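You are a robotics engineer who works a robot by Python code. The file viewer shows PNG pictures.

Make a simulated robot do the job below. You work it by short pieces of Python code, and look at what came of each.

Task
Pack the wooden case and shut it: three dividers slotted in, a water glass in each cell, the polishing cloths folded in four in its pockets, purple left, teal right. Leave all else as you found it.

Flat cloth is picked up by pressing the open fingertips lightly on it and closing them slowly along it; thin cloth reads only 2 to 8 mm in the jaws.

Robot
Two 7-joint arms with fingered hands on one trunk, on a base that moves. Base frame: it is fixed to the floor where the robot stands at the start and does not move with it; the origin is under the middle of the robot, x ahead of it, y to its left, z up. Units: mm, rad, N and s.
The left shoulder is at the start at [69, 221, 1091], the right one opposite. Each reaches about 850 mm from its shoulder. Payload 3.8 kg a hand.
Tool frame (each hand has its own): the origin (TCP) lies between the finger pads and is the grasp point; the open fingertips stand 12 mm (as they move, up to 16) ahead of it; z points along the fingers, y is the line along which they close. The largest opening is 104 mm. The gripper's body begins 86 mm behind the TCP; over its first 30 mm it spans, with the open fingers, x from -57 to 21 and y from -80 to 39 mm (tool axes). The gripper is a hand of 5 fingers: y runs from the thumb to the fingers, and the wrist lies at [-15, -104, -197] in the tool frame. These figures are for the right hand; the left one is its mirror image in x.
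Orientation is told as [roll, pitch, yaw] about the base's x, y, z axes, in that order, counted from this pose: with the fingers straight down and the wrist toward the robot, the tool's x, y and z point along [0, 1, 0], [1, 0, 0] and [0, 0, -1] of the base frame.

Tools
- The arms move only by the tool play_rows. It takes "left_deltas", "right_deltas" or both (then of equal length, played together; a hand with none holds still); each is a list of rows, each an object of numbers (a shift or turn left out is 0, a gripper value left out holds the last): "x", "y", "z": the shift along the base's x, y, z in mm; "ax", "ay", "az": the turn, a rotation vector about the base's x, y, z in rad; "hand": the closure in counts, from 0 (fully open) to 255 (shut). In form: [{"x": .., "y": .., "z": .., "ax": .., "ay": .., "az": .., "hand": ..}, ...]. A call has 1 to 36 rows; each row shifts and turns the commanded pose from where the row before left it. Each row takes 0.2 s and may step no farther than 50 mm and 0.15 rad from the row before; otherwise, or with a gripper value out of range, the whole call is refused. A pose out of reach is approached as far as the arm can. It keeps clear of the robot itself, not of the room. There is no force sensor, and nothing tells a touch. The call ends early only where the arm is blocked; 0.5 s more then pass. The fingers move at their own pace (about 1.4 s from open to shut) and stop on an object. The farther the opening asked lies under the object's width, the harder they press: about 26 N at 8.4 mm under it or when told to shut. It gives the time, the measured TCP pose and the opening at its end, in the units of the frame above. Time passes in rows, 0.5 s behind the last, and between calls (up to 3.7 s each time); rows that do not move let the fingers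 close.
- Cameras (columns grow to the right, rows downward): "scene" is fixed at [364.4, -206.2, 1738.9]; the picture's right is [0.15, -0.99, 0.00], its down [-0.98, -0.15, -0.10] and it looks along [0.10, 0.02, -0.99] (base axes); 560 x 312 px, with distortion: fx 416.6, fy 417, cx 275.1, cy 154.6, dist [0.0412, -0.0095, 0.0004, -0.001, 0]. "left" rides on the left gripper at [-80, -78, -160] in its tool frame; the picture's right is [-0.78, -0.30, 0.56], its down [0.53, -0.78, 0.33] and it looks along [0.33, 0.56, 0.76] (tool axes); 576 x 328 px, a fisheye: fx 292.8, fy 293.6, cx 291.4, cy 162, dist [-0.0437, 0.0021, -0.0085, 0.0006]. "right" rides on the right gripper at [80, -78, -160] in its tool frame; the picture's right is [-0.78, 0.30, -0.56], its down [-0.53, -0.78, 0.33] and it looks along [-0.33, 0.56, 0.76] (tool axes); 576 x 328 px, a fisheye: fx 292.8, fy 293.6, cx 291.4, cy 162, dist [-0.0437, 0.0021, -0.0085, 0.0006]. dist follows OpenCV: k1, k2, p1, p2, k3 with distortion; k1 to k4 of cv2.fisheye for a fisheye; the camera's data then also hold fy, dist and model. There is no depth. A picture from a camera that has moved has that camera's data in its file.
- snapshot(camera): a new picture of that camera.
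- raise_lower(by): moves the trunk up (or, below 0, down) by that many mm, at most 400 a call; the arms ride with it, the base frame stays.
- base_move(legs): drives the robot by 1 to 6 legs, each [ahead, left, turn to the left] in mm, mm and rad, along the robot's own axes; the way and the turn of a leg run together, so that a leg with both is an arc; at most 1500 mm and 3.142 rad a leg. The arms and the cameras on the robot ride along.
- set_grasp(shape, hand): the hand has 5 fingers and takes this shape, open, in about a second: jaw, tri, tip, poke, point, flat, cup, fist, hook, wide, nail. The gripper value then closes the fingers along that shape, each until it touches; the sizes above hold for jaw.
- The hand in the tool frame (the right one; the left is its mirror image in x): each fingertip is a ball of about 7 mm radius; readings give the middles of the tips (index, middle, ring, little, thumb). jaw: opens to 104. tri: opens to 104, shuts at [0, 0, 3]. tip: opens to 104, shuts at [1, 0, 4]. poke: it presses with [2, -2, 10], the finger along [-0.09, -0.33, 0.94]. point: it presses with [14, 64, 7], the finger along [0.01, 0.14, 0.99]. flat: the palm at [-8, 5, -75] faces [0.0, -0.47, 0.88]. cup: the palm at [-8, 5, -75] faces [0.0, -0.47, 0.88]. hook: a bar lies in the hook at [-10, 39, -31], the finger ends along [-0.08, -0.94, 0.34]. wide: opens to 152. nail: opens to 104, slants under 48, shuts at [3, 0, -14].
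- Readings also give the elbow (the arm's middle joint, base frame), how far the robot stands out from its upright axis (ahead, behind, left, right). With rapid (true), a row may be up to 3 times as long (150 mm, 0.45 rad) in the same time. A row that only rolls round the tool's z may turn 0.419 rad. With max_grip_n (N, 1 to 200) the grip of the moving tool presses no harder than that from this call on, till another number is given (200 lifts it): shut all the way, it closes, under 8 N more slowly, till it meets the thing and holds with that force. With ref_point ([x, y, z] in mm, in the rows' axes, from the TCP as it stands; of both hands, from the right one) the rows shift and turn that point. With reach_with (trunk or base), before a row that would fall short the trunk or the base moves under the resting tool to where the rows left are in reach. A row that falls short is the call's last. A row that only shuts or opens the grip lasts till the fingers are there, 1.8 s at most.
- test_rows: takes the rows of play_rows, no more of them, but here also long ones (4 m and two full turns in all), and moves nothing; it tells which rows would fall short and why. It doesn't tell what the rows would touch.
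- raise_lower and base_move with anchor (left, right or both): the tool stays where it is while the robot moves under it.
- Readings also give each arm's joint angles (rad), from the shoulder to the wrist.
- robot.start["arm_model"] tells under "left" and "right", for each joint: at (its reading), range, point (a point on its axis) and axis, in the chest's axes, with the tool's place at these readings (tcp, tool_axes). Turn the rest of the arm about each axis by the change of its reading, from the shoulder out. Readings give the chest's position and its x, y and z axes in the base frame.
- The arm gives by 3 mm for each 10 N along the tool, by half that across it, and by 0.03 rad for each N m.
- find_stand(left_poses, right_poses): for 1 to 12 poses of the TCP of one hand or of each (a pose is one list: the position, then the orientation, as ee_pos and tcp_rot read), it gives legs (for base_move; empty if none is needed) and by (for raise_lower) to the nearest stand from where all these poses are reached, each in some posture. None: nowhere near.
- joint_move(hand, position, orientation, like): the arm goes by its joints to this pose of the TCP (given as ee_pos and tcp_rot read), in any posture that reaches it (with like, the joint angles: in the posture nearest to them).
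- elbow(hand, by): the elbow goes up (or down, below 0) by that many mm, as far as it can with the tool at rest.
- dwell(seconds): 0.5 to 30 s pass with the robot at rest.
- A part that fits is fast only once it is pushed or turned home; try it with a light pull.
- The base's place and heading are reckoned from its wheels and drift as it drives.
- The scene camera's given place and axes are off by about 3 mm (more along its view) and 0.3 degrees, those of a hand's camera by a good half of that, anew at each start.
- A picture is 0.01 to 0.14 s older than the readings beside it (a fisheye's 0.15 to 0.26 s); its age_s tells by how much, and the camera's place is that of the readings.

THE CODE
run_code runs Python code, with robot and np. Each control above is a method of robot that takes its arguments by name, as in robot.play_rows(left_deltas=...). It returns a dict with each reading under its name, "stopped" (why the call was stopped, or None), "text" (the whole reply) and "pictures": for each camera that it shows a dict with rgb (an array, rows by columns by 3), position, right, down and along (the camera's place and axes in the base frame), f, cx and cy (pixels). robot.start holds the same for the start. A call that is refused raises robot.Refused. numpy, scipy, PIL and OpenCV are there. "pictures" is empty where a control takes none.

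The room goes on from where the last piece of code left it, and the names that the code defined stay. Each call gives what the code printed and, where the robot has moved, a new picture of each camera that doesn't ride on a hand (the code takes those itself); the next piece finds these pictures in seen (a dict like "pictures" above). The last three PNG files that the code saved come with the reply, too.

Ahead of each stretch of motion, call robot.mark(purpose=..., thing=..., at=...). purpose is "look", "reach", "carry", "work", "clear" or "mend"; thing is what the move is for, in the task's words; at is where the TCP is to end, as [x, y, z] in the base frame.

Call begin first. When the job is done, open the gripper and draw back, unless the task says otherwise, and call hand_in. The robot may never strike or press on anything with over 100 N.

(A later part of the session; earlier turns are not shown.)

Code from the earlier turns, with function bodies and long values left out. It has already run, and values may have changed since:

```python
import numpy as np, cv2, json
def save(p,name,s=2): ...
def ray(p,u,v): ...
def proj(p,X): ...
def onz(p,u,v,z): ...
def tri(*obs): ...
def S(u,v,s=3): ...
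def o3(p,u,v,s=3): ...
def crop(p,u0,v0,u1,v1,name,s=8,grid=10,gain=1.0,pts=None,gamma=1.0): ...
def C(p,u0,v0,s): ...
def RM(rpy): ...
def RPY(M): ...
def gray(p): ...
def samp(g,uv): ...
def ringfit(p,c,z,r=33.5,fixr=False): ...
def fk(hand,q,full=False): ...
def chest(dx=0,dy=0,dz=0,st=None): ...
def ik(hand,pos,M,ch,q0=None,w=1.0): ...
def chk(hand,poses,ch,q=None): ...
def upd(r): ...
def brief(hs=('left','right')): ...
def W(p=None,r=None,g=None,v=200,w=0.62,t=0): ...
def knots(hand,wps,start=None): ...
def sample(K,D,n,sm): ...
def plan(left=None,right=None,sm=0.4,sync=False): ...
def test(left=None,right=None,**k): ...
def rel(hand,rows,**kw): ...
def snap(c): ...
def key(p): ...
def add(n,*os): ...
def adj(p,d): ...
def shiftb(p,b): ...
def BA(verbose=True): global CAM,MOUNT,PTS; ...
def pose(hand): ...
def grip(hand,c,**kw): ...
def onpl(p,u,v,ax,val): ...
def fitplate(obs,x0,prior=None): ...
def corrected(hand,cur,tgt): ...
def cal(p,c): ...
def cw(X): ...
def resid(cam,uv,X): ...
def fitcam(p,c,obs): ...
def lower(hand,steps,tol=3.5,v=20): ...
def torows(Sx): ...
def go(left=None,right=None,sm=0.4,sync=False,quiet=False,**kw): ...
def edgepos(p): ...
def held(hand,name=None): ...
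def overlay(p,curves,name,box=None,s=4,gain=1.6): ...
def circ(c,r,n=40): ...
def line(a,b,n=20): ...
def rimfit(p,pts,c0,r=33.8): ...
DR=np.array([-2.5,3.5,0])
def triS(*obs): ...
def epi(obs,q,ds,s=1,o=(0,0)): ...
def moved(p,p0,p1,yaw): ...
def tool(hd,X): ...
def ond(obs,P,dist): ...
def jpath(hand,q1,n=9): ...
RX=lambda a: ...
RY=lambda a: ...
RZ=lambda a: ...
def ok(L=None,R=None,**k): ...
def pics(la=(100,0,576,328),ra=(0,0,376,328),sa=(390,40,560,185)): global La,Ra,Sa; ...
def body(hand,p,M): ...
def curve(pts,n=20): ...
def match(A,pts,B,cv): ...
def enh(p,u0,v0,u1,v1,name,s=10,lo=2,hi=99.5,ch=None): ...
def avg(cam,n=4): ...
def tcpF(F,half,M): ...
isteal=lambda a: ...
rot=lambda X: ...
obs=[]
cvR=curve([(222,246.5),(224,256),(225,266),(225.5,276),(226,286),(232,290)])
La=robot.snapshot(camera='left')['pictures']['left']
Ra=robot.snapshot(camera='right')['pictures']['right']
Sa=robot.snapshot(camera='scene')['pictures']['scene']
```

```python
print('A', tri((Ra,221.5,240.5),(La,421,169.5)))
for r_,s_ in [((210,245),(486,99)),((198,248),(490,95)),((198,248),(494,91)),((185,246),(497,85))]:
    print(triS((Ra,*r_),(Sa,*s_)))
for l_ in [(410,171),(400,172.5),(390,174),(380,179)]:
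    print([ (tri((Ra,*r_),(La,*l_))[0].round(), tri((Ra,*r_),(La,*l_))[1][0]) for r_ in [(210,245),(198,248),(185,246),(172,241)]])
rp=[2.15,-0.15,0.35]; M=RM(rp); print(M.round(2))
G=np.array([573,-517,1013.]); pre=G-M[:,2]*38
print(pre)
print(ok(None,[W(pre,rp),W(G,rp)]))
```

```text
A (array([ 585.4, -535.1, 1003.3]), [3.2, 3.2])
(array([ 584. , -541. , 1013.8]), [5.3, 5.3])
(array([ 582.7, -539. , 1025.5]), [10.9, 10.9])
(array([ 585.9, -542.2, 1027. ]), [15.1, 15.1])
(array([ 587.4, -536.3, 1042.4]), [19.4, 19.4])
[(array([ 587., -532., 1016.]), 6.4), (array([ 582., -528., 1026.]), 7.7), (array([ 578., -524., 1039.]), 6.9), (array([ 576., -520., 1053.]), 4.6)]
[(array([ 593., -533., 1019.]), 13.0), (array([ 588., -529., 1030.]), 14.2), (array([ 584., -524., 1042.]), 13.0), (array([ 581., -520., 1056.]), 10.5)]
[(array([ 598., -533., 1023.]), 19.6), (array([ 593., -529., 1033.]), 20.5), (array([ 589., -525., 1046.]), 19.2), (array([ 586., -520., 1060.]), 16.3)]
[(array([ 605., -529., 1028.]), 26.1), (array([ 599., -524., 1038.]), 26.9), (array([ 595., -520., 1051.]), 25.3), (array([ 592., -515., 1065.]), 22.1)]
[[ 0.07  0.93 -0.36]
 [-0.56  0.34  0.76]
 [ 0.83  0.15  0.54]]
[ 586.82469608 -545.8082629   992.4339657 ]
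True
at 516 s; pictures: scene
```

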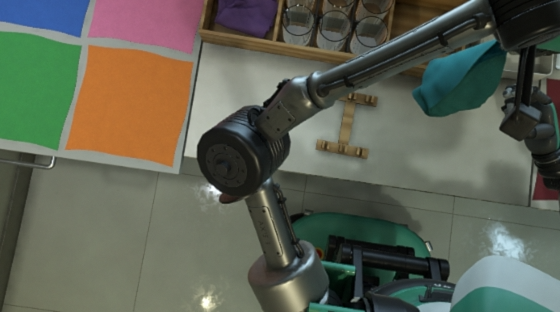

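```python
G=np.array([574,-519,1013.]); pre=G-M[:,2]*42
robot.mark(purpose='reach',thing='teal cloth',at=G.tolist())
r=go(right=[W(pre,rp,160,v=130)])
La=robot.snapshot(camera='left')['pictures']['left']
Ra=robot.snapshot(camera='right')['pictures']['right']
Sa=robot.snapshot(camera='scene')['pictures']['scene']
crop(La,370,110,480,230,'La.png',7,gain=1.8)
crop(Ra,180,150,340,290,'Ra.png',6,gain=2.0)
```

```text
right [591.2, -551.5, 990.1] [2.151, -0.148, 0.345] w 37.3 q [0.31, 0.33, -0.24, 1.76, 2.46, -0.94, 0.09] el [246.9, -810.9, 819.5]
t 517.8 stopped None chest [149.2, -503.7, 1098.9]
at 518 s; pictures: scene, La.png, Ra.png
```

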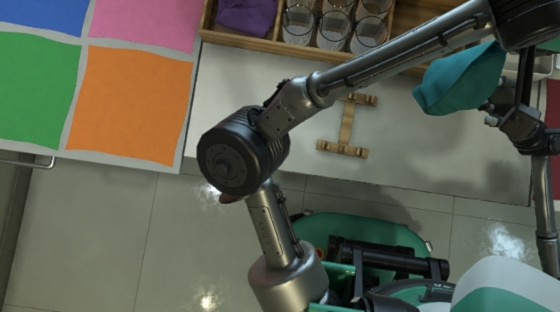

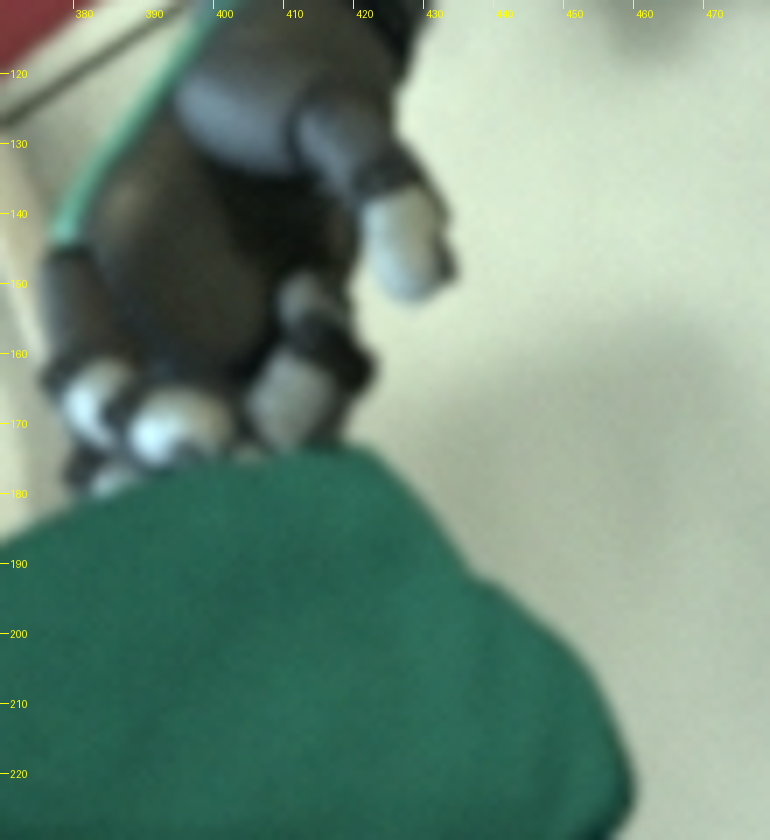

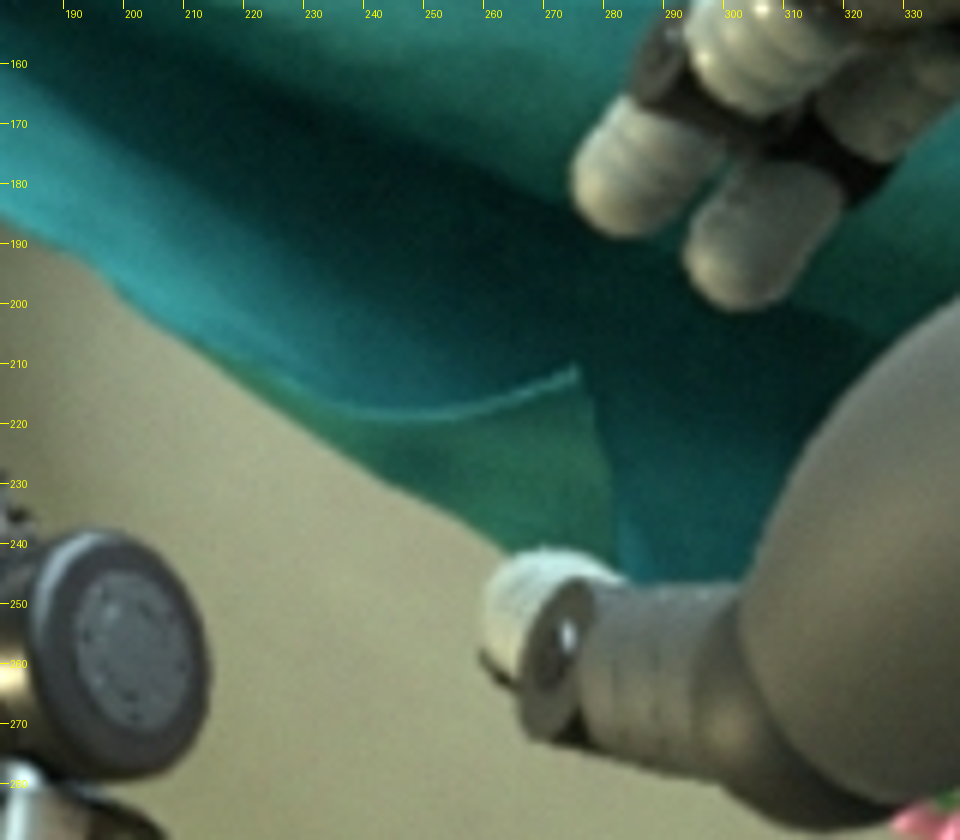

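```python
X=tri((Ra,275.5,211.5),(La,421,172.5)); print(X, tool('right',X[0]))
X2=tri((Ra,281,235),(La,437,191)); print(X2, tool('right',X2[0]))
print(proj(Ra,np.array([585.4,-535.1,1003.3])), proj(Ra,np.array([581.2,-529.5,1001.4])))
```

```text
(array([ 587.6, -532.1,  999.9]), [2.8, 2.8]) [-3.   4.6 21.3]
(array([ 575.1, -500.5,  994.4]), [0.5, 0.5]) [-26.    2.7  46.9]
[[268.98756298 215.55119735]] [[270.22118062 222.51560548]]
at 518 s; pictures: none, as the robot has not moved
```

```python
G2=pre+M[:,2]*39+M[:,1]*1.5
r=go(right=[W(G2,rp,160,v=80)])
r=grip('right',255,max_grip_n=15)
La=robot.snapshot(camera='left')['pictures']['left']
Ra=robot.snapshot(camera='right')['pictures']['right']
crop(La,370,110,480,230,'La.png',7,gain=1.8)
crop(Ra,180,150,360,300,'Ra.png',6,gain=2.0)
```

```text
right [575.0, -521.9, 1012.1] [2.153, -0.146, 0.343] w 37.3 q [0.3, 0.31, -0.29, 1.86, 2.4, -0.83, 0.13] el [243.5, -805.1, 815.0]
t 523.2 stopped None chest [149.2, -503.5, 1098.9]
right [575.0, -522.0, 1012.0] [2.149, -0.148, 0.345] w 0.0 q [0.3, 0.31, -0.29, 1.86, 2.4, -0.84, 0.13] el [243.5, -805.1, 815.0]
t 525.0 stopped None chest [149.3, -503.5, 1098.9]
[[8.9, 0.3, 2.9], [-8.1, 3.8, 6.7], [-24.9, -6.7, -55.2], [-36.0, -7.7, -62.1], [-1.2, -8.9, 5.4]]
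at 525 s; pictures: scene, La.png, Ra.png
```

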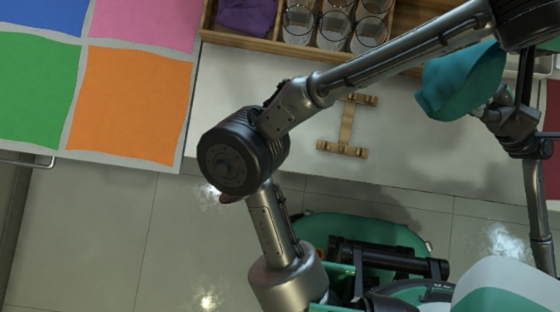

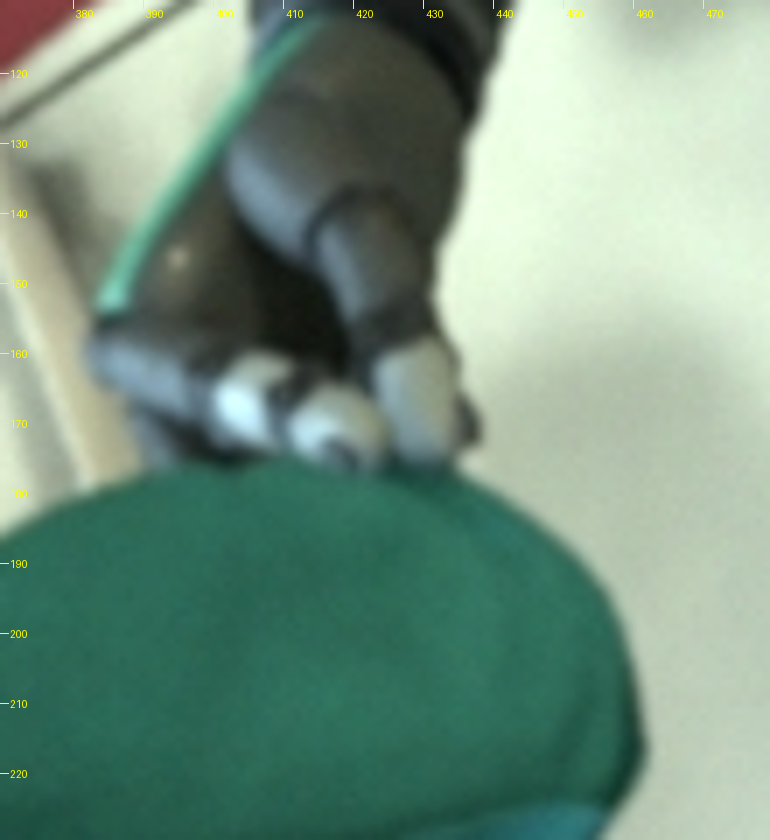

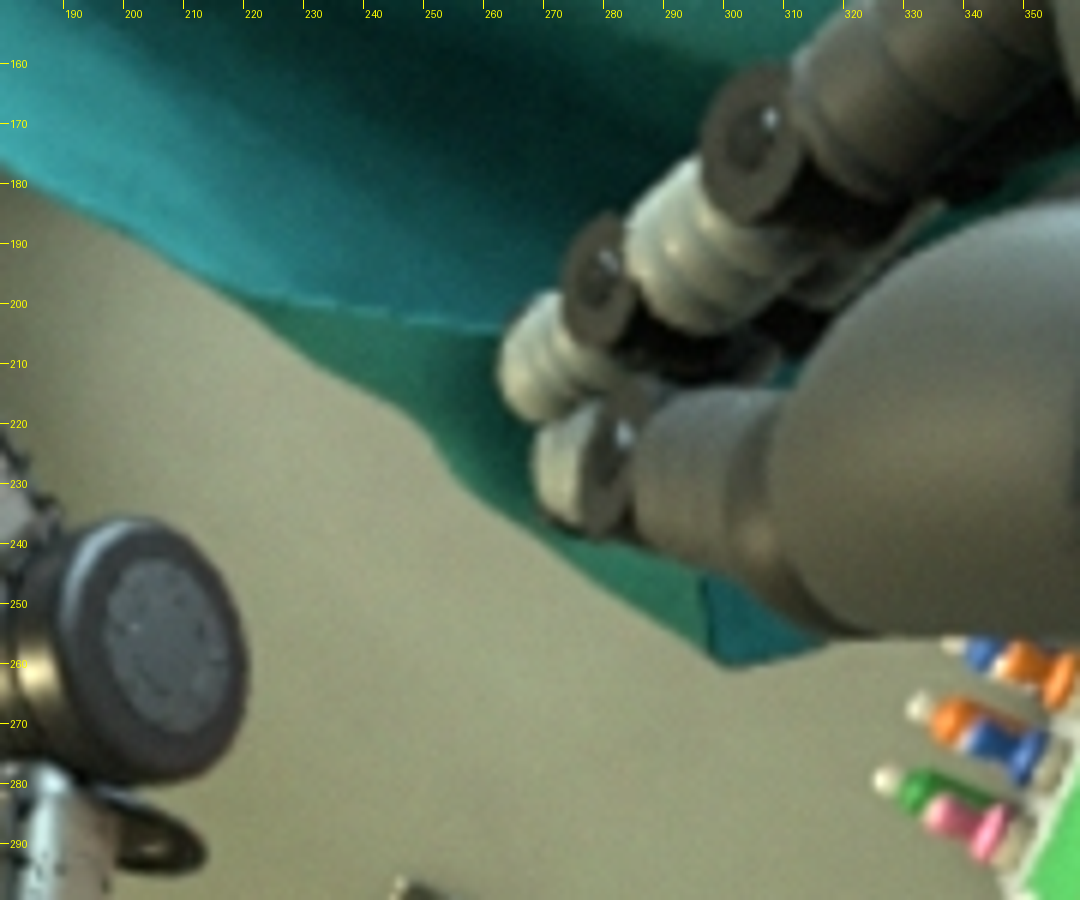

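```python
Ra=avg('right',4); La=avg('left',4); Sa=avg('scene',4)
crop(Ra,240,180,330,260,'Ra.png',12,gain=2.5)
crop(La,390,145,460,200,'La.png',14,gain=1.8)
crop(Sa,450,80,520,130,'Sa.png',14,gain=1.6)
```

```text
at 530 s; pictures: Ra.png, La.png, Sa.png
```

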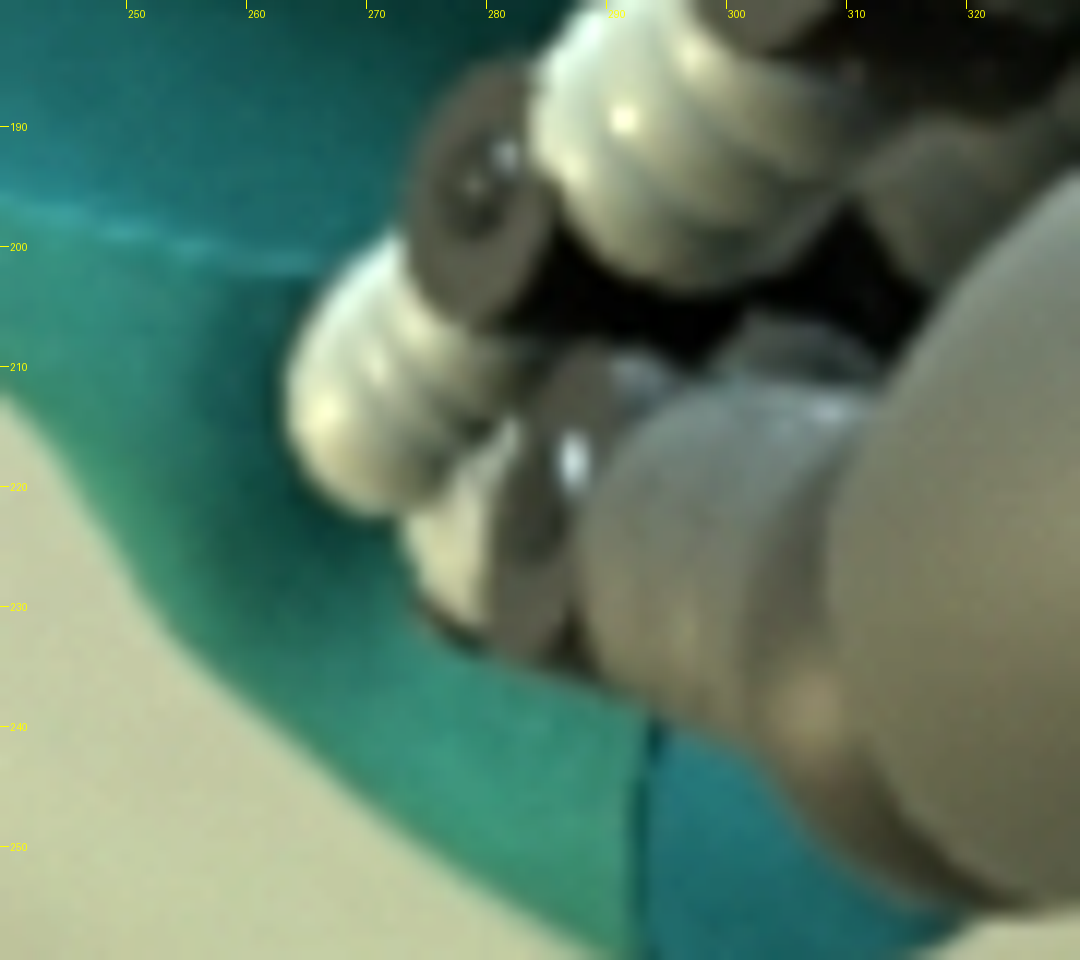

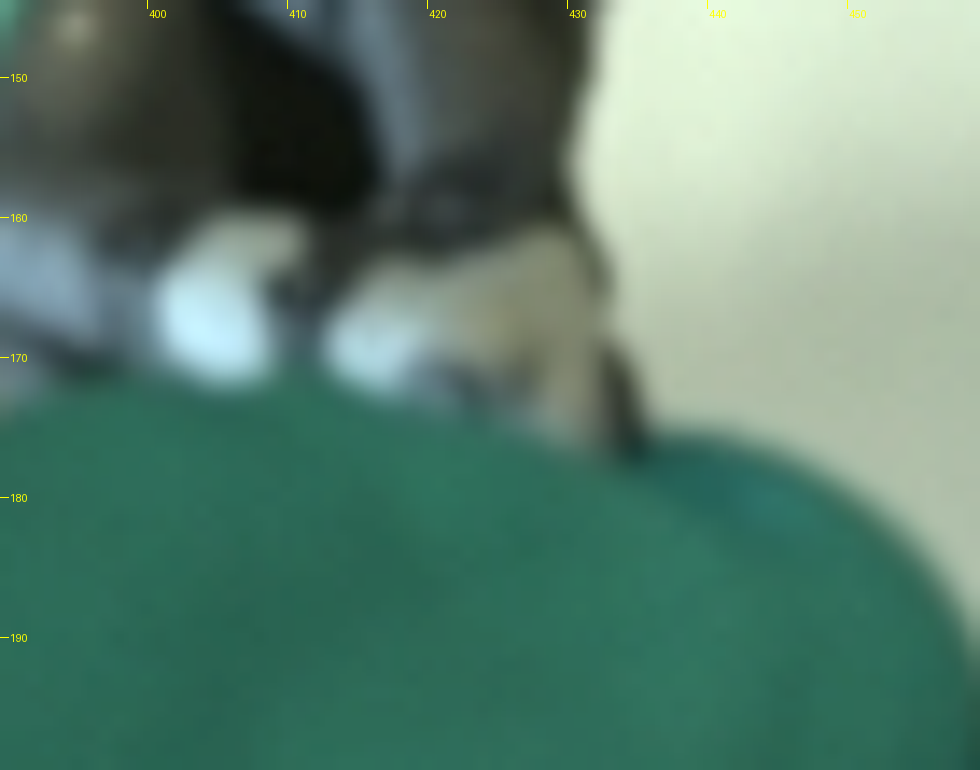

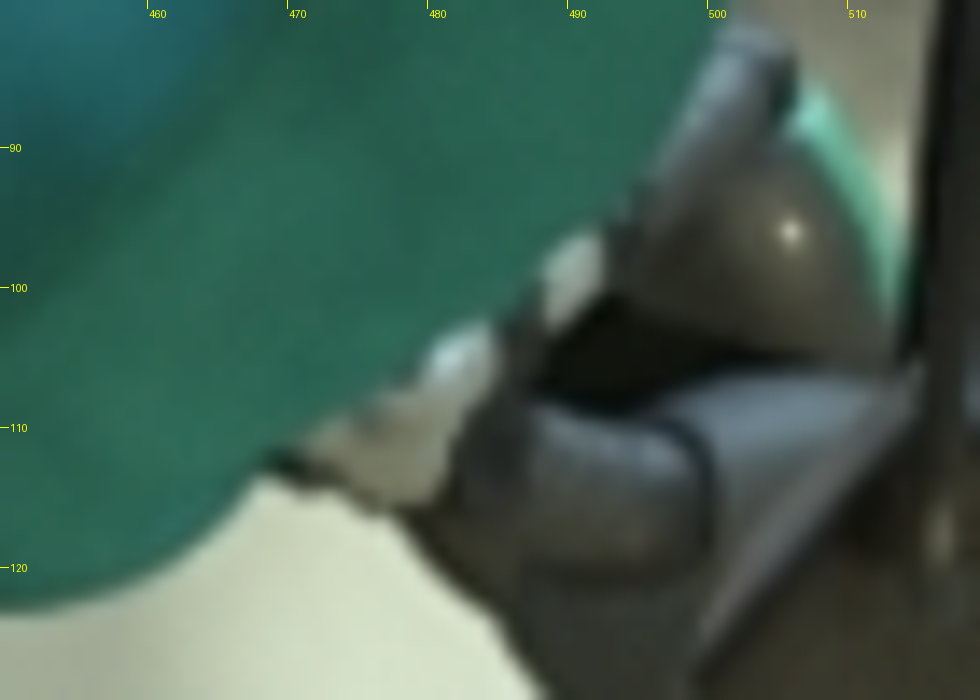

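```python
robot.mark(purpose='work',thing='teal cloth',at=[585,-560,1025])
r=go(right=[W([585,-560,1025],[2.0,-0.1,0.3],255,v=100)])
La=robot.snapshot(camera='left')['pictures']['left']
Ra=robot.snapshot(camera='right')['pictures']['right']
crop(La,330,90,490,270,'La.png',5,gain=1.8)
crop(Ra,150,130,360,300,'Ra.png',5,gain=2.0)
```

```text
right [584.4, -560.7, 1026.0] [2.006, -0.101, 0.303] w 0.0 q [0.32, 0.49, -0.21, 1.95, 2.35, -0.78, 0.26] el [244.1, -857.4, 837.5]
t 531.3 stopped None chest [149.3, -503.4, 1098.9]
at 532 s; pictures: scene, La.png, Ra.png
```

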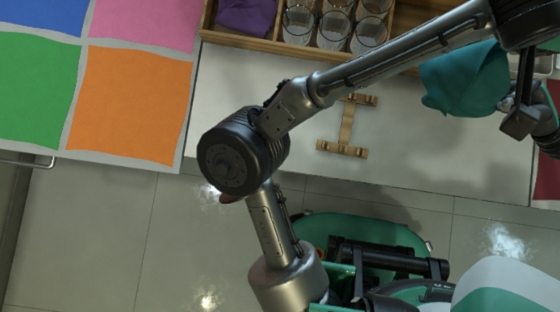

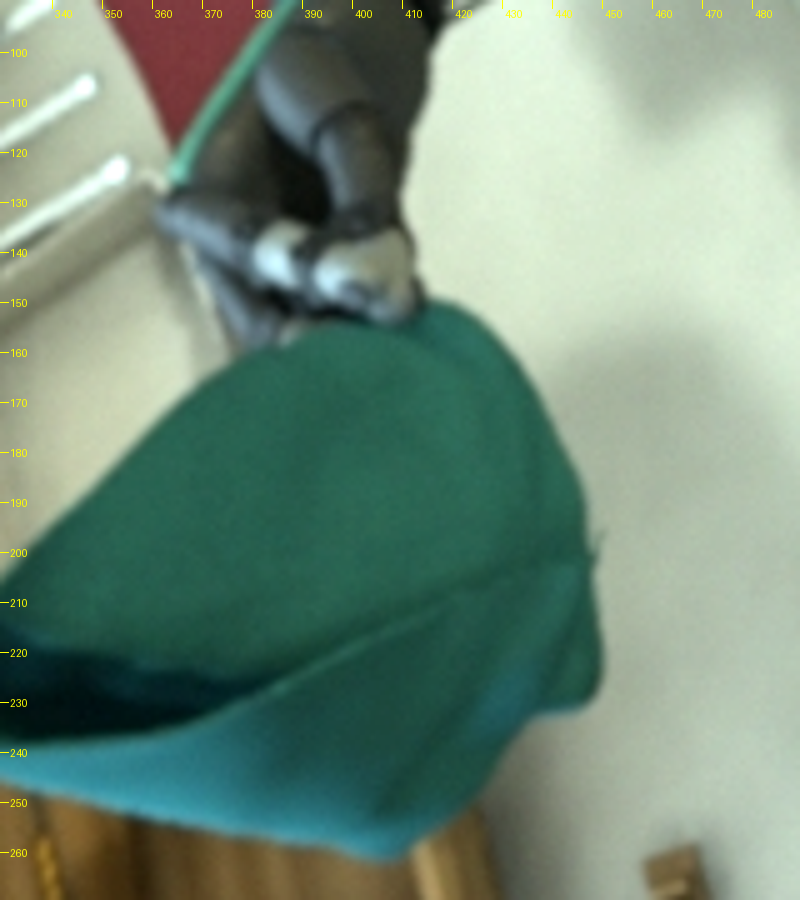

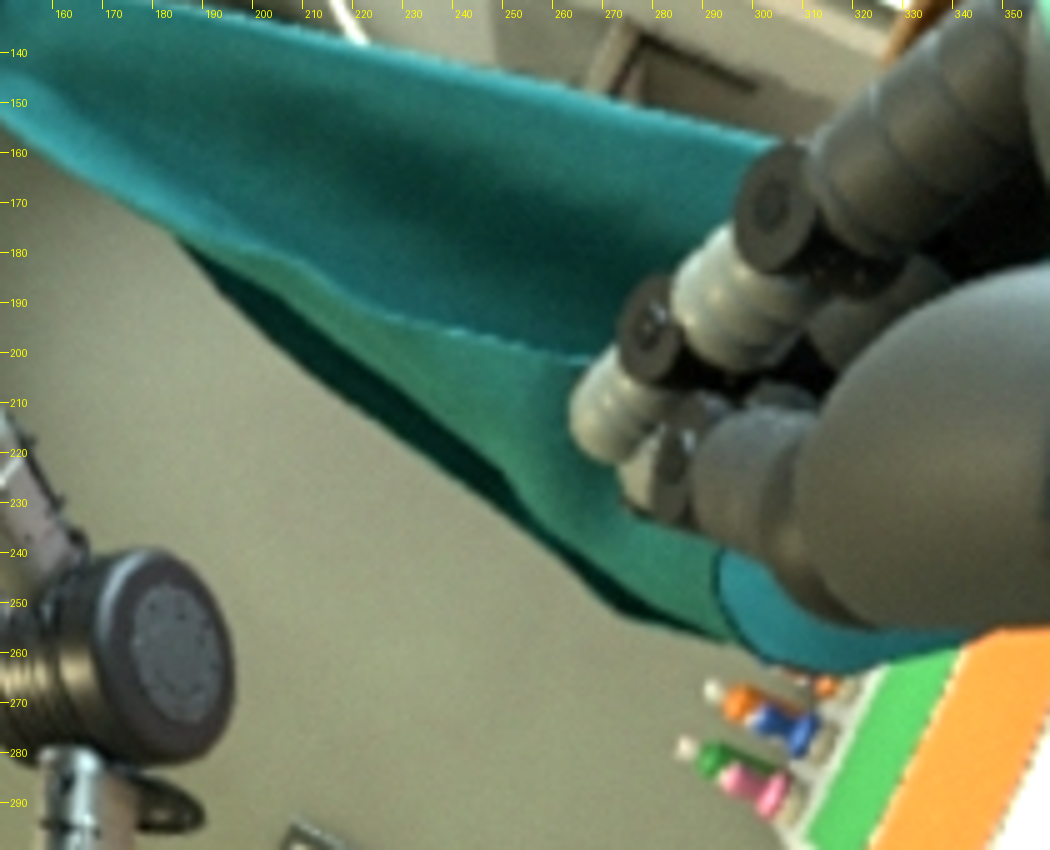

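```python
L=[W([585,-478,1165],[-0.1,0.1,-0.8],255),W([555,-488,1100],[-0.4,0.25,-0.25],255),W([530,-494,1050],[-0.5,0.35,0],255)]
R=[W([570,-633,1027],[1.45,0.05,0.15],255),W([550,-688,1040],[0.85,0.25,0.05],255),W([530,-703,1050],[0.5,0.35,0],255)]
print(ok(L,R,sync=True))
L2=L+[W([530,-494,1000],[-0.5,0.35,0]),W([645,-494,912],[-0.45,0.2,0]),W([540,-494,806],[-0.4,-0.5,-0.25])]
R2=R+[W([530,-703,1000],[0.5,0.35,0]),W([645,-703,912],[0.45,0.2,0]),W([540,-703,806],[0.4,-0.5,0.25])]
try: print(ok(L2,R2,sync=True))
except Exception as e: print(e)
for a,b in zip(L,R): print(np.linalg.norm(np.array(a['p'] if isinstance(a,dict) else a[0])-np.array(b['p'] if isinstance(b,dict) else b[0])))
```

```text
True
True
208.07210288743659
208.86598574205422
209.0
at 535 s; pictures: scene
```

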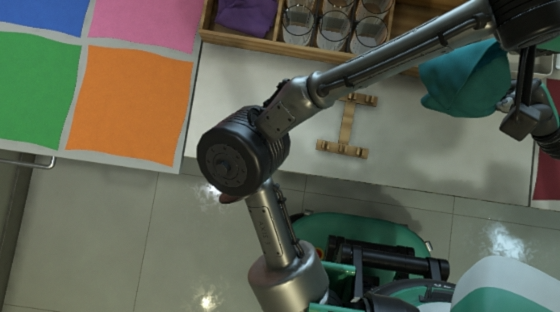

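```python
robot.mark(purpose='work',thing='teal cloth',at=[530,-703,1050])
r=go(left=L,right=R,sync=True)
r=robot.dwell(seconds=1.0)
La=robot.snapshot(camera='left')['pictures']['left']
Ra=robot.snapshot(camera='right')['pictures']['right']
Sa=robot.snapshot(camera='scene')['pictures']['scene']
crop(La,100,0,576,328,'La.png',2,gain=1.5)
crop(Ra,0,0,476,328,'Ra.png',2,gain=1.5)
```

```text
left [530.9, -492.8, 1050.9] [-0.498, 0.351, 0.002] w 0.1 q [2.13, 0.84, -1.45, 2.12, 1.74, -1.3, 1.58] el [388.8, -82.6, 1166.9]
right [529.5, -702.5, 1048.6] [0.498, 0.347, -0.001] w 0.0 q [0.08, 1.85, 0.51, 2.16, 2.09, -1.19, 0.95] el [223.7, -1001.8, 1180.2]
t 539.4 stopped None chest [149.2, -503.7, 1098.9]
at 541 s; pictures: scene, La.png, Ra.png
```

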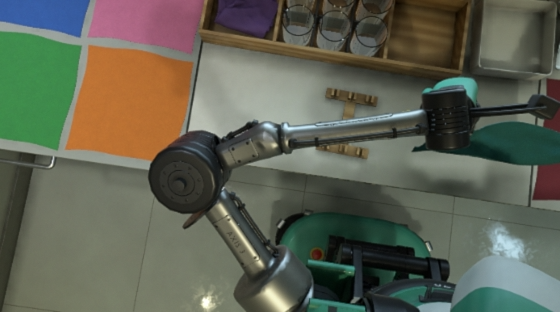

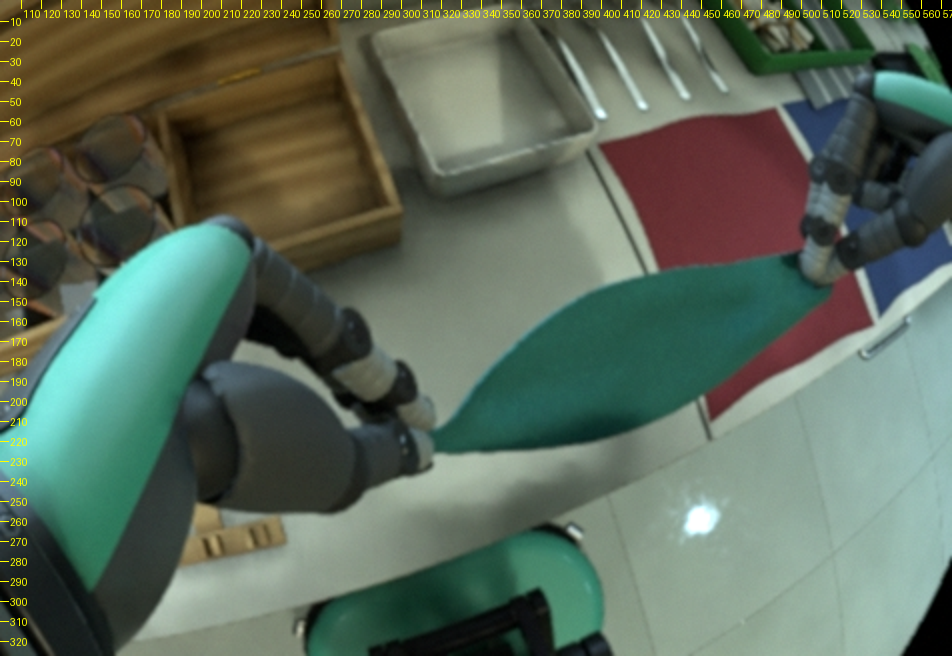

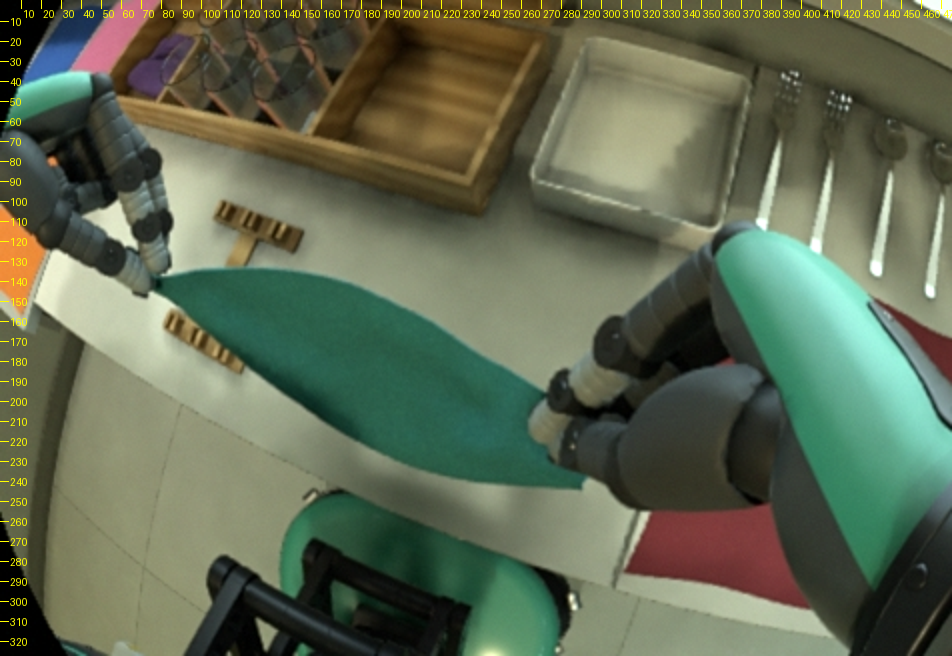

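```python
La=robot.snapshot(camera='left')['pictures']['left']
Ra=robot.snapshot(camera='right')['pictures']['right']
Sa=robot.snapshot(camera='scene')['pictures']['scene']
crop(La,300,110,540,250,'La.png',4,gain=1.8)
crop(Ra,60,115,310,260,'Ra.png',4,gain=1.8)
crop(Sa,390,90,560,190,'Sa.png',6,gain=1.5)
```

```text
at 545 s; pictures: La.png, Ra.png, Sa.png
```

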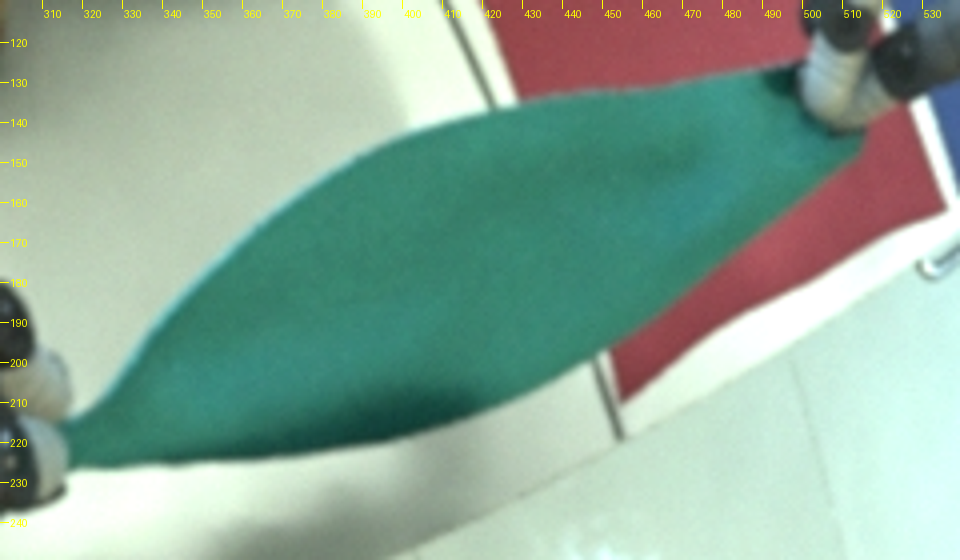

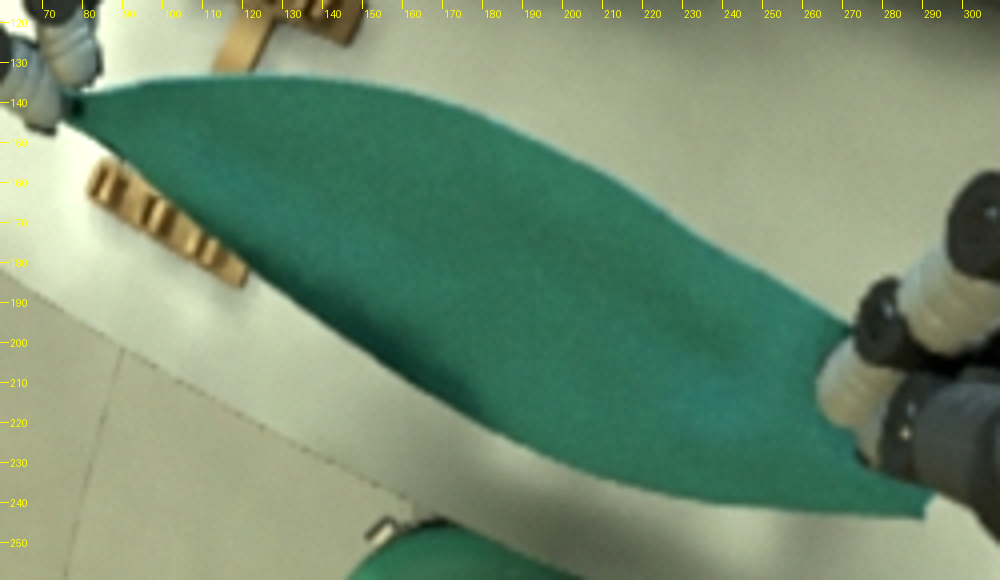

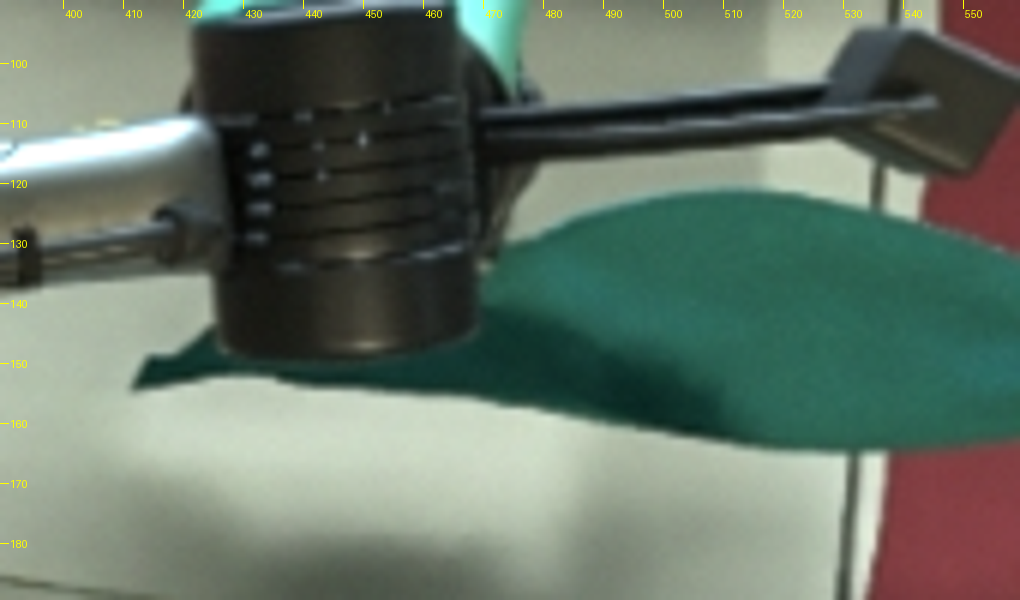

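```python
cvR=curve([(78,138),(100,134.5),(130,133),(160,137),(185,145),(210,158),(235,174),(255,186),(272,196)])
E=match(La,[(319,214),(328,205),(340,188),(355,171),(375,157),(400,143),(425,136),(450,132),(470,130),(490,126.5),(499,125)],Ra,cvR)
print('len',np.linalg.norm(np.diff(E,axis=0),axis=1).sum())
print('LL',[np.round(onz(Sa,412,154,z)+DR) for z in (815,825,835)])
print('edge',[np.round(onz(Sa,430,152,z)+DR) for z in (825,850)])
print('belly', tri((La,400,219),(Ra,170,216)), tri((La,440,203),(Ra,215,236)))
print('R side', tri((La,515,147),(Ra,290,244)))
```

```text
(319, 214) [ 528. -508. 1050.] 0.2 [ 78. 138.]
(328, 205) [ 532. -516. 1049.] 0.0 [ 86. 137.]
(340, 188) [ 541. -530. 1042.] 0.2 [103. 134.]
(355, 171) [ 580. -606.  821.] 0.0 [236. 175.]
(375, 157) [ 556. -568. 1029.] 0.0 [146. 135.]
(400, 143) [ 562. -600. 1014.] 0.6 [185. 145.]
(425, 136) [ 552. -600. 1060.] 0.0 [160. 137.]
(450, 132) [ 544. -602. 1090.] 0.0 [138. 134.]
(470, 130) [ 538. -603. 1109.] 0.0 [121. 133.]
(490, 126.5) [ 534. -607. 1123.] 0.0 [110. 134.]
(499, 125) [ 532. -609. 1129.] 0.2 [104. 134.]
len 631.8694817816298
LL [array([ 504., -489.,  815.]), array([ 502., -486.,  825.]), array([ 501., -483.,  835.])]
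edge [array([ 513., -524.,  825.]), array([ 509., -515.,  850.])]
belly (array([ 497.2, -591.8,  968.4]), [0.8, 0.8]) (array([ 495.5, -642.7,  966.6]), [0.1, 0.1])
R side (array([ 514.9, -712.2, 1038.8]), [0.3, 0.3])
at 545 s; pictures: none, as the robot has not moved
```

```python
yl,yr=-491,-707
L=[W([508,yl,1030],[-0.5,0.4,0],255,v=90),W([515,yl,1003],[-0.5,0.4,0],255,v=90),W([580,yl,988],[-0.5,0.35,0],255,v=100),W([620,yl,955],[-0.48,0.25,0],255,v=100),W([640,yl,915],[-0.45,0.15,0],255,v=100)]
R=[W([508,yr,1030],[0.5,0.4,0],255,v=90),W([515,yr,1003],[0.5,0.4,0],255,v=90),W([580,yr,988],[0.5,0.35,0],255,v=100),W([620,yr,955],[0.48,0.25,0],255,v=100),W([640,yr,915],[0.45,0.15,0],255,v=100)]
print(ok(L,R,sync=True))
if ok(L,R,sync=True):
    robot.mark(purpose='work',thing='teal cloth',at=[640,yr,915])
    r=go(left=L,right=R,sync=True)
    La=robot.snapshot(camera='left')['pictures']['left']
    Ra=robot.snapshot(camera='right')['pictures']['right']
    Sa=robot.snapshot(camera='scene')['pictures']['scene']
    crop(La,200,50,576,328,'La.png',3,gain=1.5)
    crop(Ra,0,50,376,328,'Ra.png',3,gain=1.5)
    crop(Sa,380,40,560,200,'Sa.png',5,gain=1.3)
```

```text
True
left [638.7, -492.7, 913.8] [-0.449, 0.153, -0.004] w 0.1 q [1.91, 0.77, -1.69, 1.98, 1.25, -0.99, 1.5] el [416.2, -97.1, 1116.3]
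right [640.5, -708.1, 916.3] [0.451, 0.151, 0.0] w 0.0 q [-0.39, 2.09, 0.45, 2.01, 1.86, -0.58, 0.84] el [299.5, -971.6, 1208.1]
t 551.8 stopped None chest [149.3, -503.5, 1098.6]
at 552 s; pictures: scene, La.png, Ra.png, Sa.png
```

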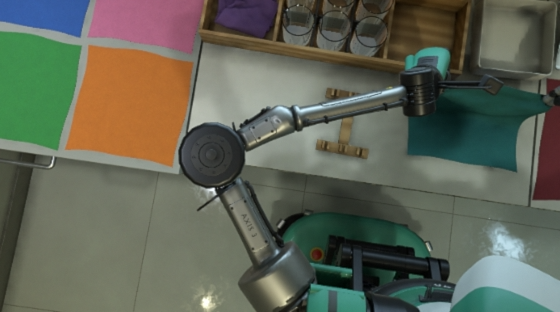

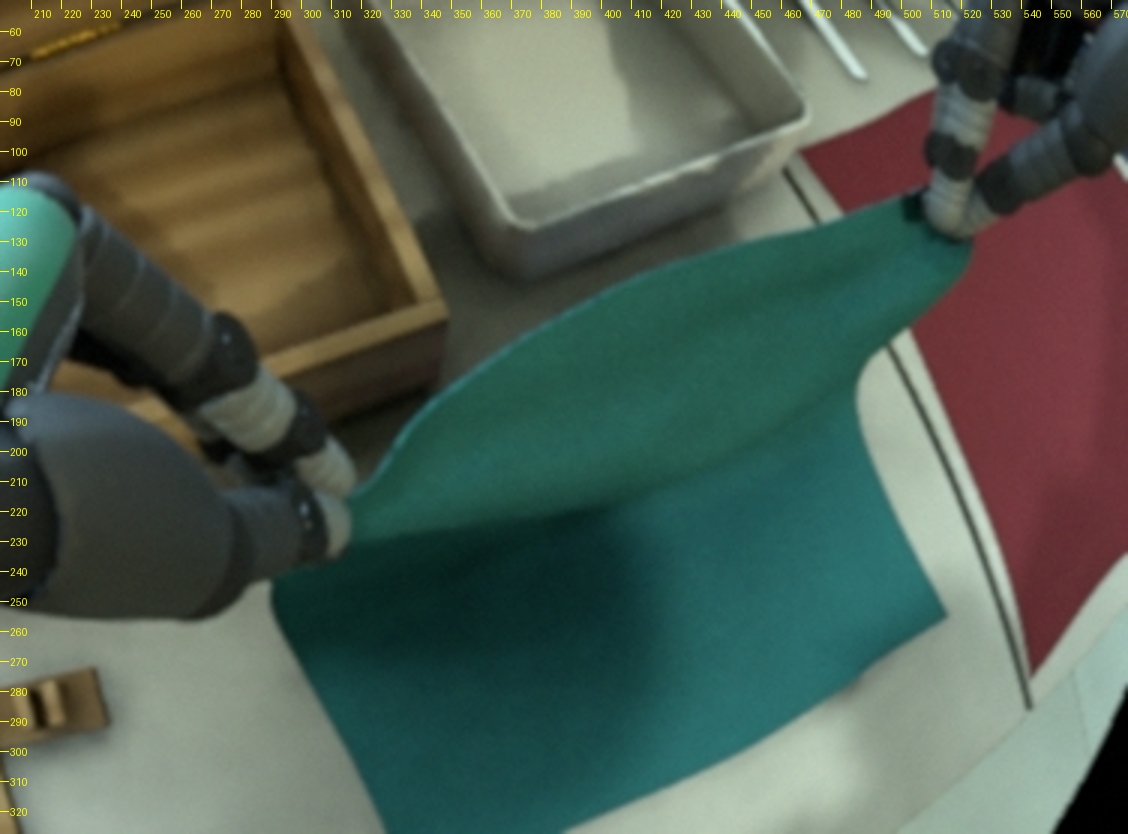

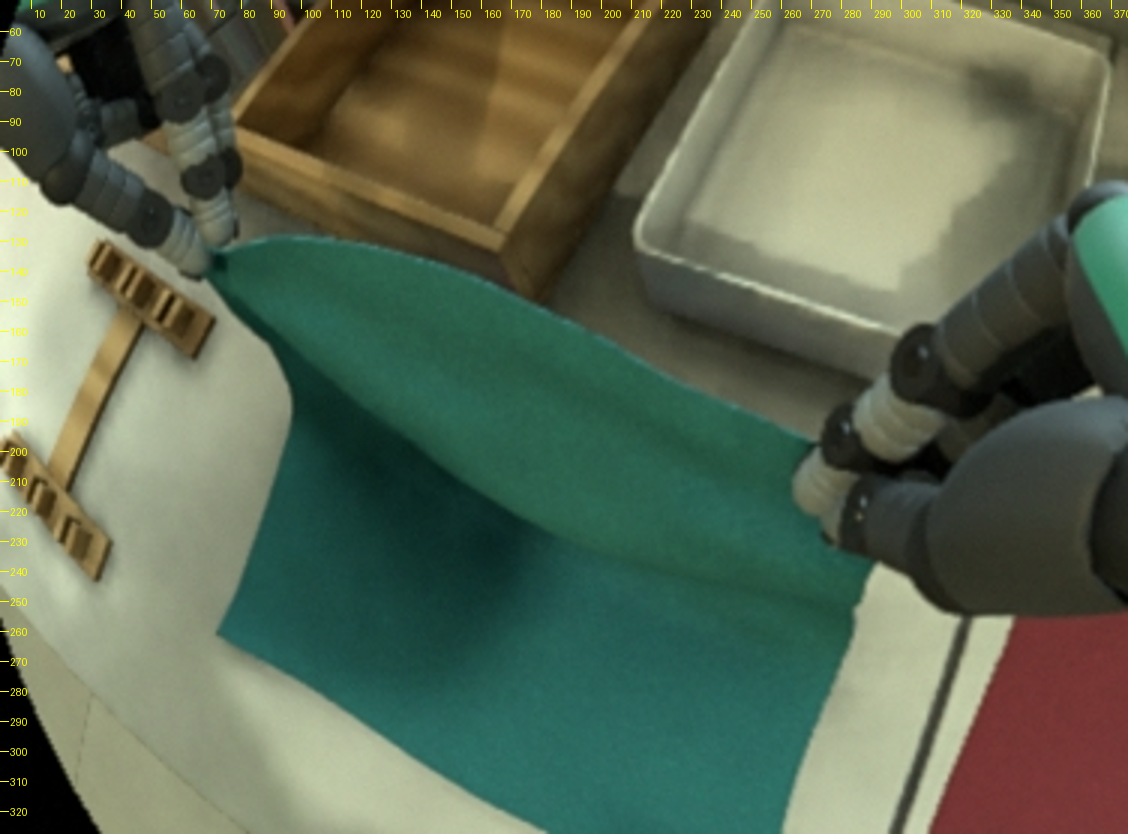

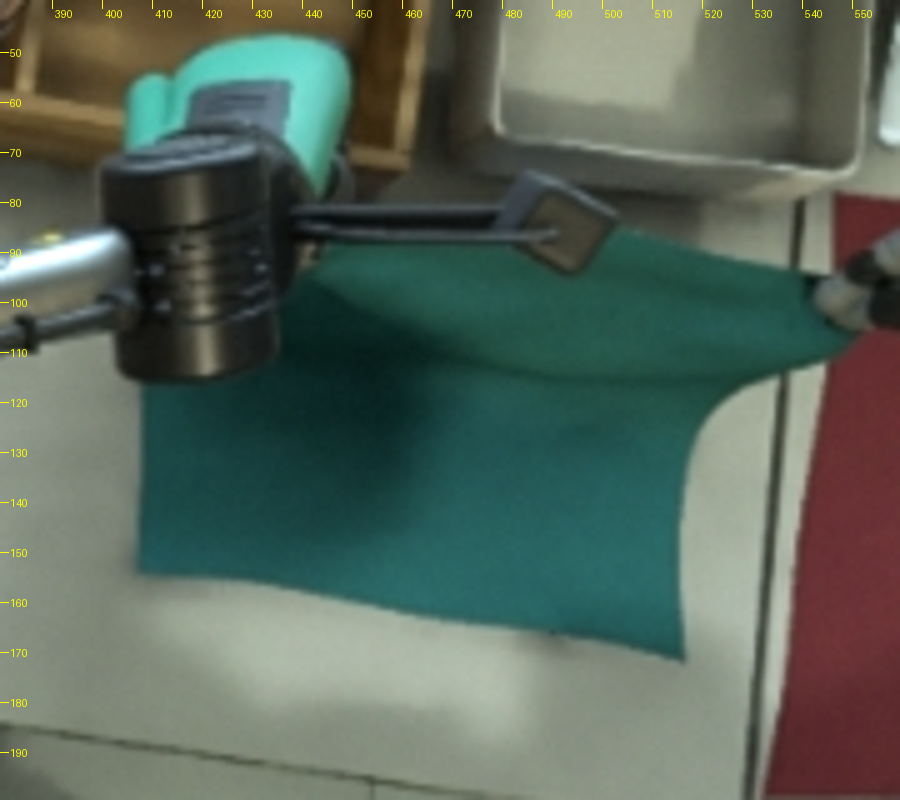

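```python
print('LL',onz(Sa,407,154,777)+DR, onz(Ra,72,261,777), triS((Sa,407,154),(Ra,72,261)))
print('LR',onz(Sa,516.5,171.5,777)+DR, onz(La,514.5,254.5,777), triS((Sa,516.5,171.5),(La,514.5,254.5)))
print('left edge',[onz(Ra,u,v,777).round() for u,v in [(83,235),(91,208),(96,187)]])
print('right edge',[onz(La,u,v,777).round() for u,v in [(500,228),(489,203),(485,185)]])
print('mid', onz(Sa,460,162,777)+DR)
```

```text
LL [ 508.11683197 -489.35799672  777.        ] [ 511.00039969 -477.19760804  777.        ] (array([ 510. , -485.2,  786.5]), [3.6, 3.6])
LR [ 505.45263426 -739.34354149  777.        ] [ 513.79026883 -730.83832065  777.        ] (array([ 508.3, -751. ,  752.3]), [2.0, 2.0])
left edge [array([ 551., -479.,  777.]), array([ 588., -474.,  777.]), array([ 616., -467.,  777.])]
right edge [array([ 557., -724.,  777.]), array([ 594., -723.,  777.]), array([ 618., -730.,  777.])]
mid [ 507.9130736  -611.20152404  777.        ]
at 552 s; pictures: none, as the robot has not moved
```

```python
cv=curve([(72,134),(85,129.5),(100,128),(125,131),(150,138),(175,148),(200,162),(225,177),(250,188),(270,197)])
cv=np.array(cv)
for s_ in [(447,88),(505,86),(515,89),(525,92),(535,94)]:
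    best=min(((triS((Ra,*q),(Sa,*s_))[1][0],i) for i,q in enumerate(cv)))
    print(s_, cv[best[1]].round(), triS((Ra,*cv[best[1]]),(Sa,*s_)))
cvL=np.array(curve([(319,213),(330,200),(345,181),(365,166),(390,152),(420,139),(450,130),(475,124),(503,114)]))
for s_ in [(447,88),(505,86),(515,89),(525,92),(535,94)]:
    best=min(((triS((La,*q),(Sa,*s_))[1][0],i) for i,q in enumerate(cvL)))
    print(s_, cvL[best[1]].round(), triS((La,*cvL[best[1]]),(Sa,*s_)))
E=match(La,[(330,200),(345,181),(365,166),(475,124),(490,119),(503,114)],Ra,cv)
```

```text
(447, 88) [ 72. 134.] (array([ 633.3, -511.6,  914. ]), [1.5, 1.5])
(505, 86) [ 98. 128.] (array([ 630.3, -592.4,  977.1]), [0.0, 0.0])
(515, 89) [ 84. 130.] (array([ 620.7, -600.8,  995.8]), [0.0, 0.0])
(525, 92) [ 72. 134.] (array([ 612.6, -610.2, 1011.2]), [0.1, 0.1])
(535, 94) [ 72. 134.] (array([ 609. , -621.5, 1021.8]), [1.2, 1.2])
(447, 88) [405. 146.] (array([ 385.4, -229.7, 1666.8]), [0.0, 0.0])
(505, 86) [399. 148.] (array([ 419.4, -286.4, 1575.2]), [0.1, 0.1])
(515, 89) [399. 148.] (array([ 404.2, -267.9, 1617.1]), [0.1, 0.1])
(525, 92) [399. 148.] (array([ 395.2, -257. , 1641.9]), [0.1, 0.1])
(535, 94) [398. 149.] (array([ 398.3, -264.7, 1632.8]), [0.1, 0.1])
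(330, 200) [ 644. -517.  909.] 0.2 [ 84. 130.]
(345, 181) [ 656. -533.  901.] 0.0 [105. 129.]
(365, 166) [ 662. -553.  898.] 0.0 [125. 131.]
(475, 124) [ 634. -603.  974.] 0.0 [115. 130.]
(490, 119) [ 630. -607.  984.] 0.0 [110. 129.]
(503, 114) [ 628. -611.  992.] 0.0 [106. 129.]
at 552 s; pictures: none, as the robot has not moved
```

```python
L=[W([612,-494,897],[-0.5,-0.1,-0.1],255,v=100),W([575,-496,856],[-0.48,-0.35,-0.2],255,v=100),W([543,-496,810],[-0.42,-0.55,-0.25],255,v=80)]
R=[W([612,-714,897],[0.5,-0.1,0.1],255,v=100),W([575,-718,856],[0.48,-0.35,0.2],255,v=100),W([543,-719,810],[0.42,-0.55,0.25],255,v=80)]
o=ok(L,R,sync=True); print(o)
if o is True:
    robot.mark(purpose='work',thing='teal cloth',at=[543,-719,810])
    r=go(left=L,right=R,sync=True)
    La=robot.snapshot(camera='left')['pictures']['left']
    Ra=robot.snapshot(camera='right')['pictures']['right']
    Sa=robot.snapshot(camera='scene')['pictures']['scene']
    crop(La,200,50,576,328,'La.png',3,gain=1.5)
    crop(Ra,0,50,376,328,'Ra.png',3,gain=1.5)
    crop(Sa,380,40,560,200,'Sa.png',5,gain=1.3)
```

```text
True
left [542.4, -496.5, 810.4] [-0.42, -0.553, -0.246] w 0.1 q [1.3, 1.01, -1.83, 2.38, -0.47, -0.86, 2.0] el [339.5, -51.4, 1000.2]
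right [542.6, -719.2, 809.5] [0.422, -0.546, 0.246] w 0.0 q [-0.64, 0.99, 0.34, 2.31, 1.57, -0.22, -0.34] el [92.9, -974.6, 970.7]
t 558.6 stopped None chest [149.6, -503.5, 1098.1]
at 559 s; pictures: scene, La.png, Ra.png, Sa.png
```

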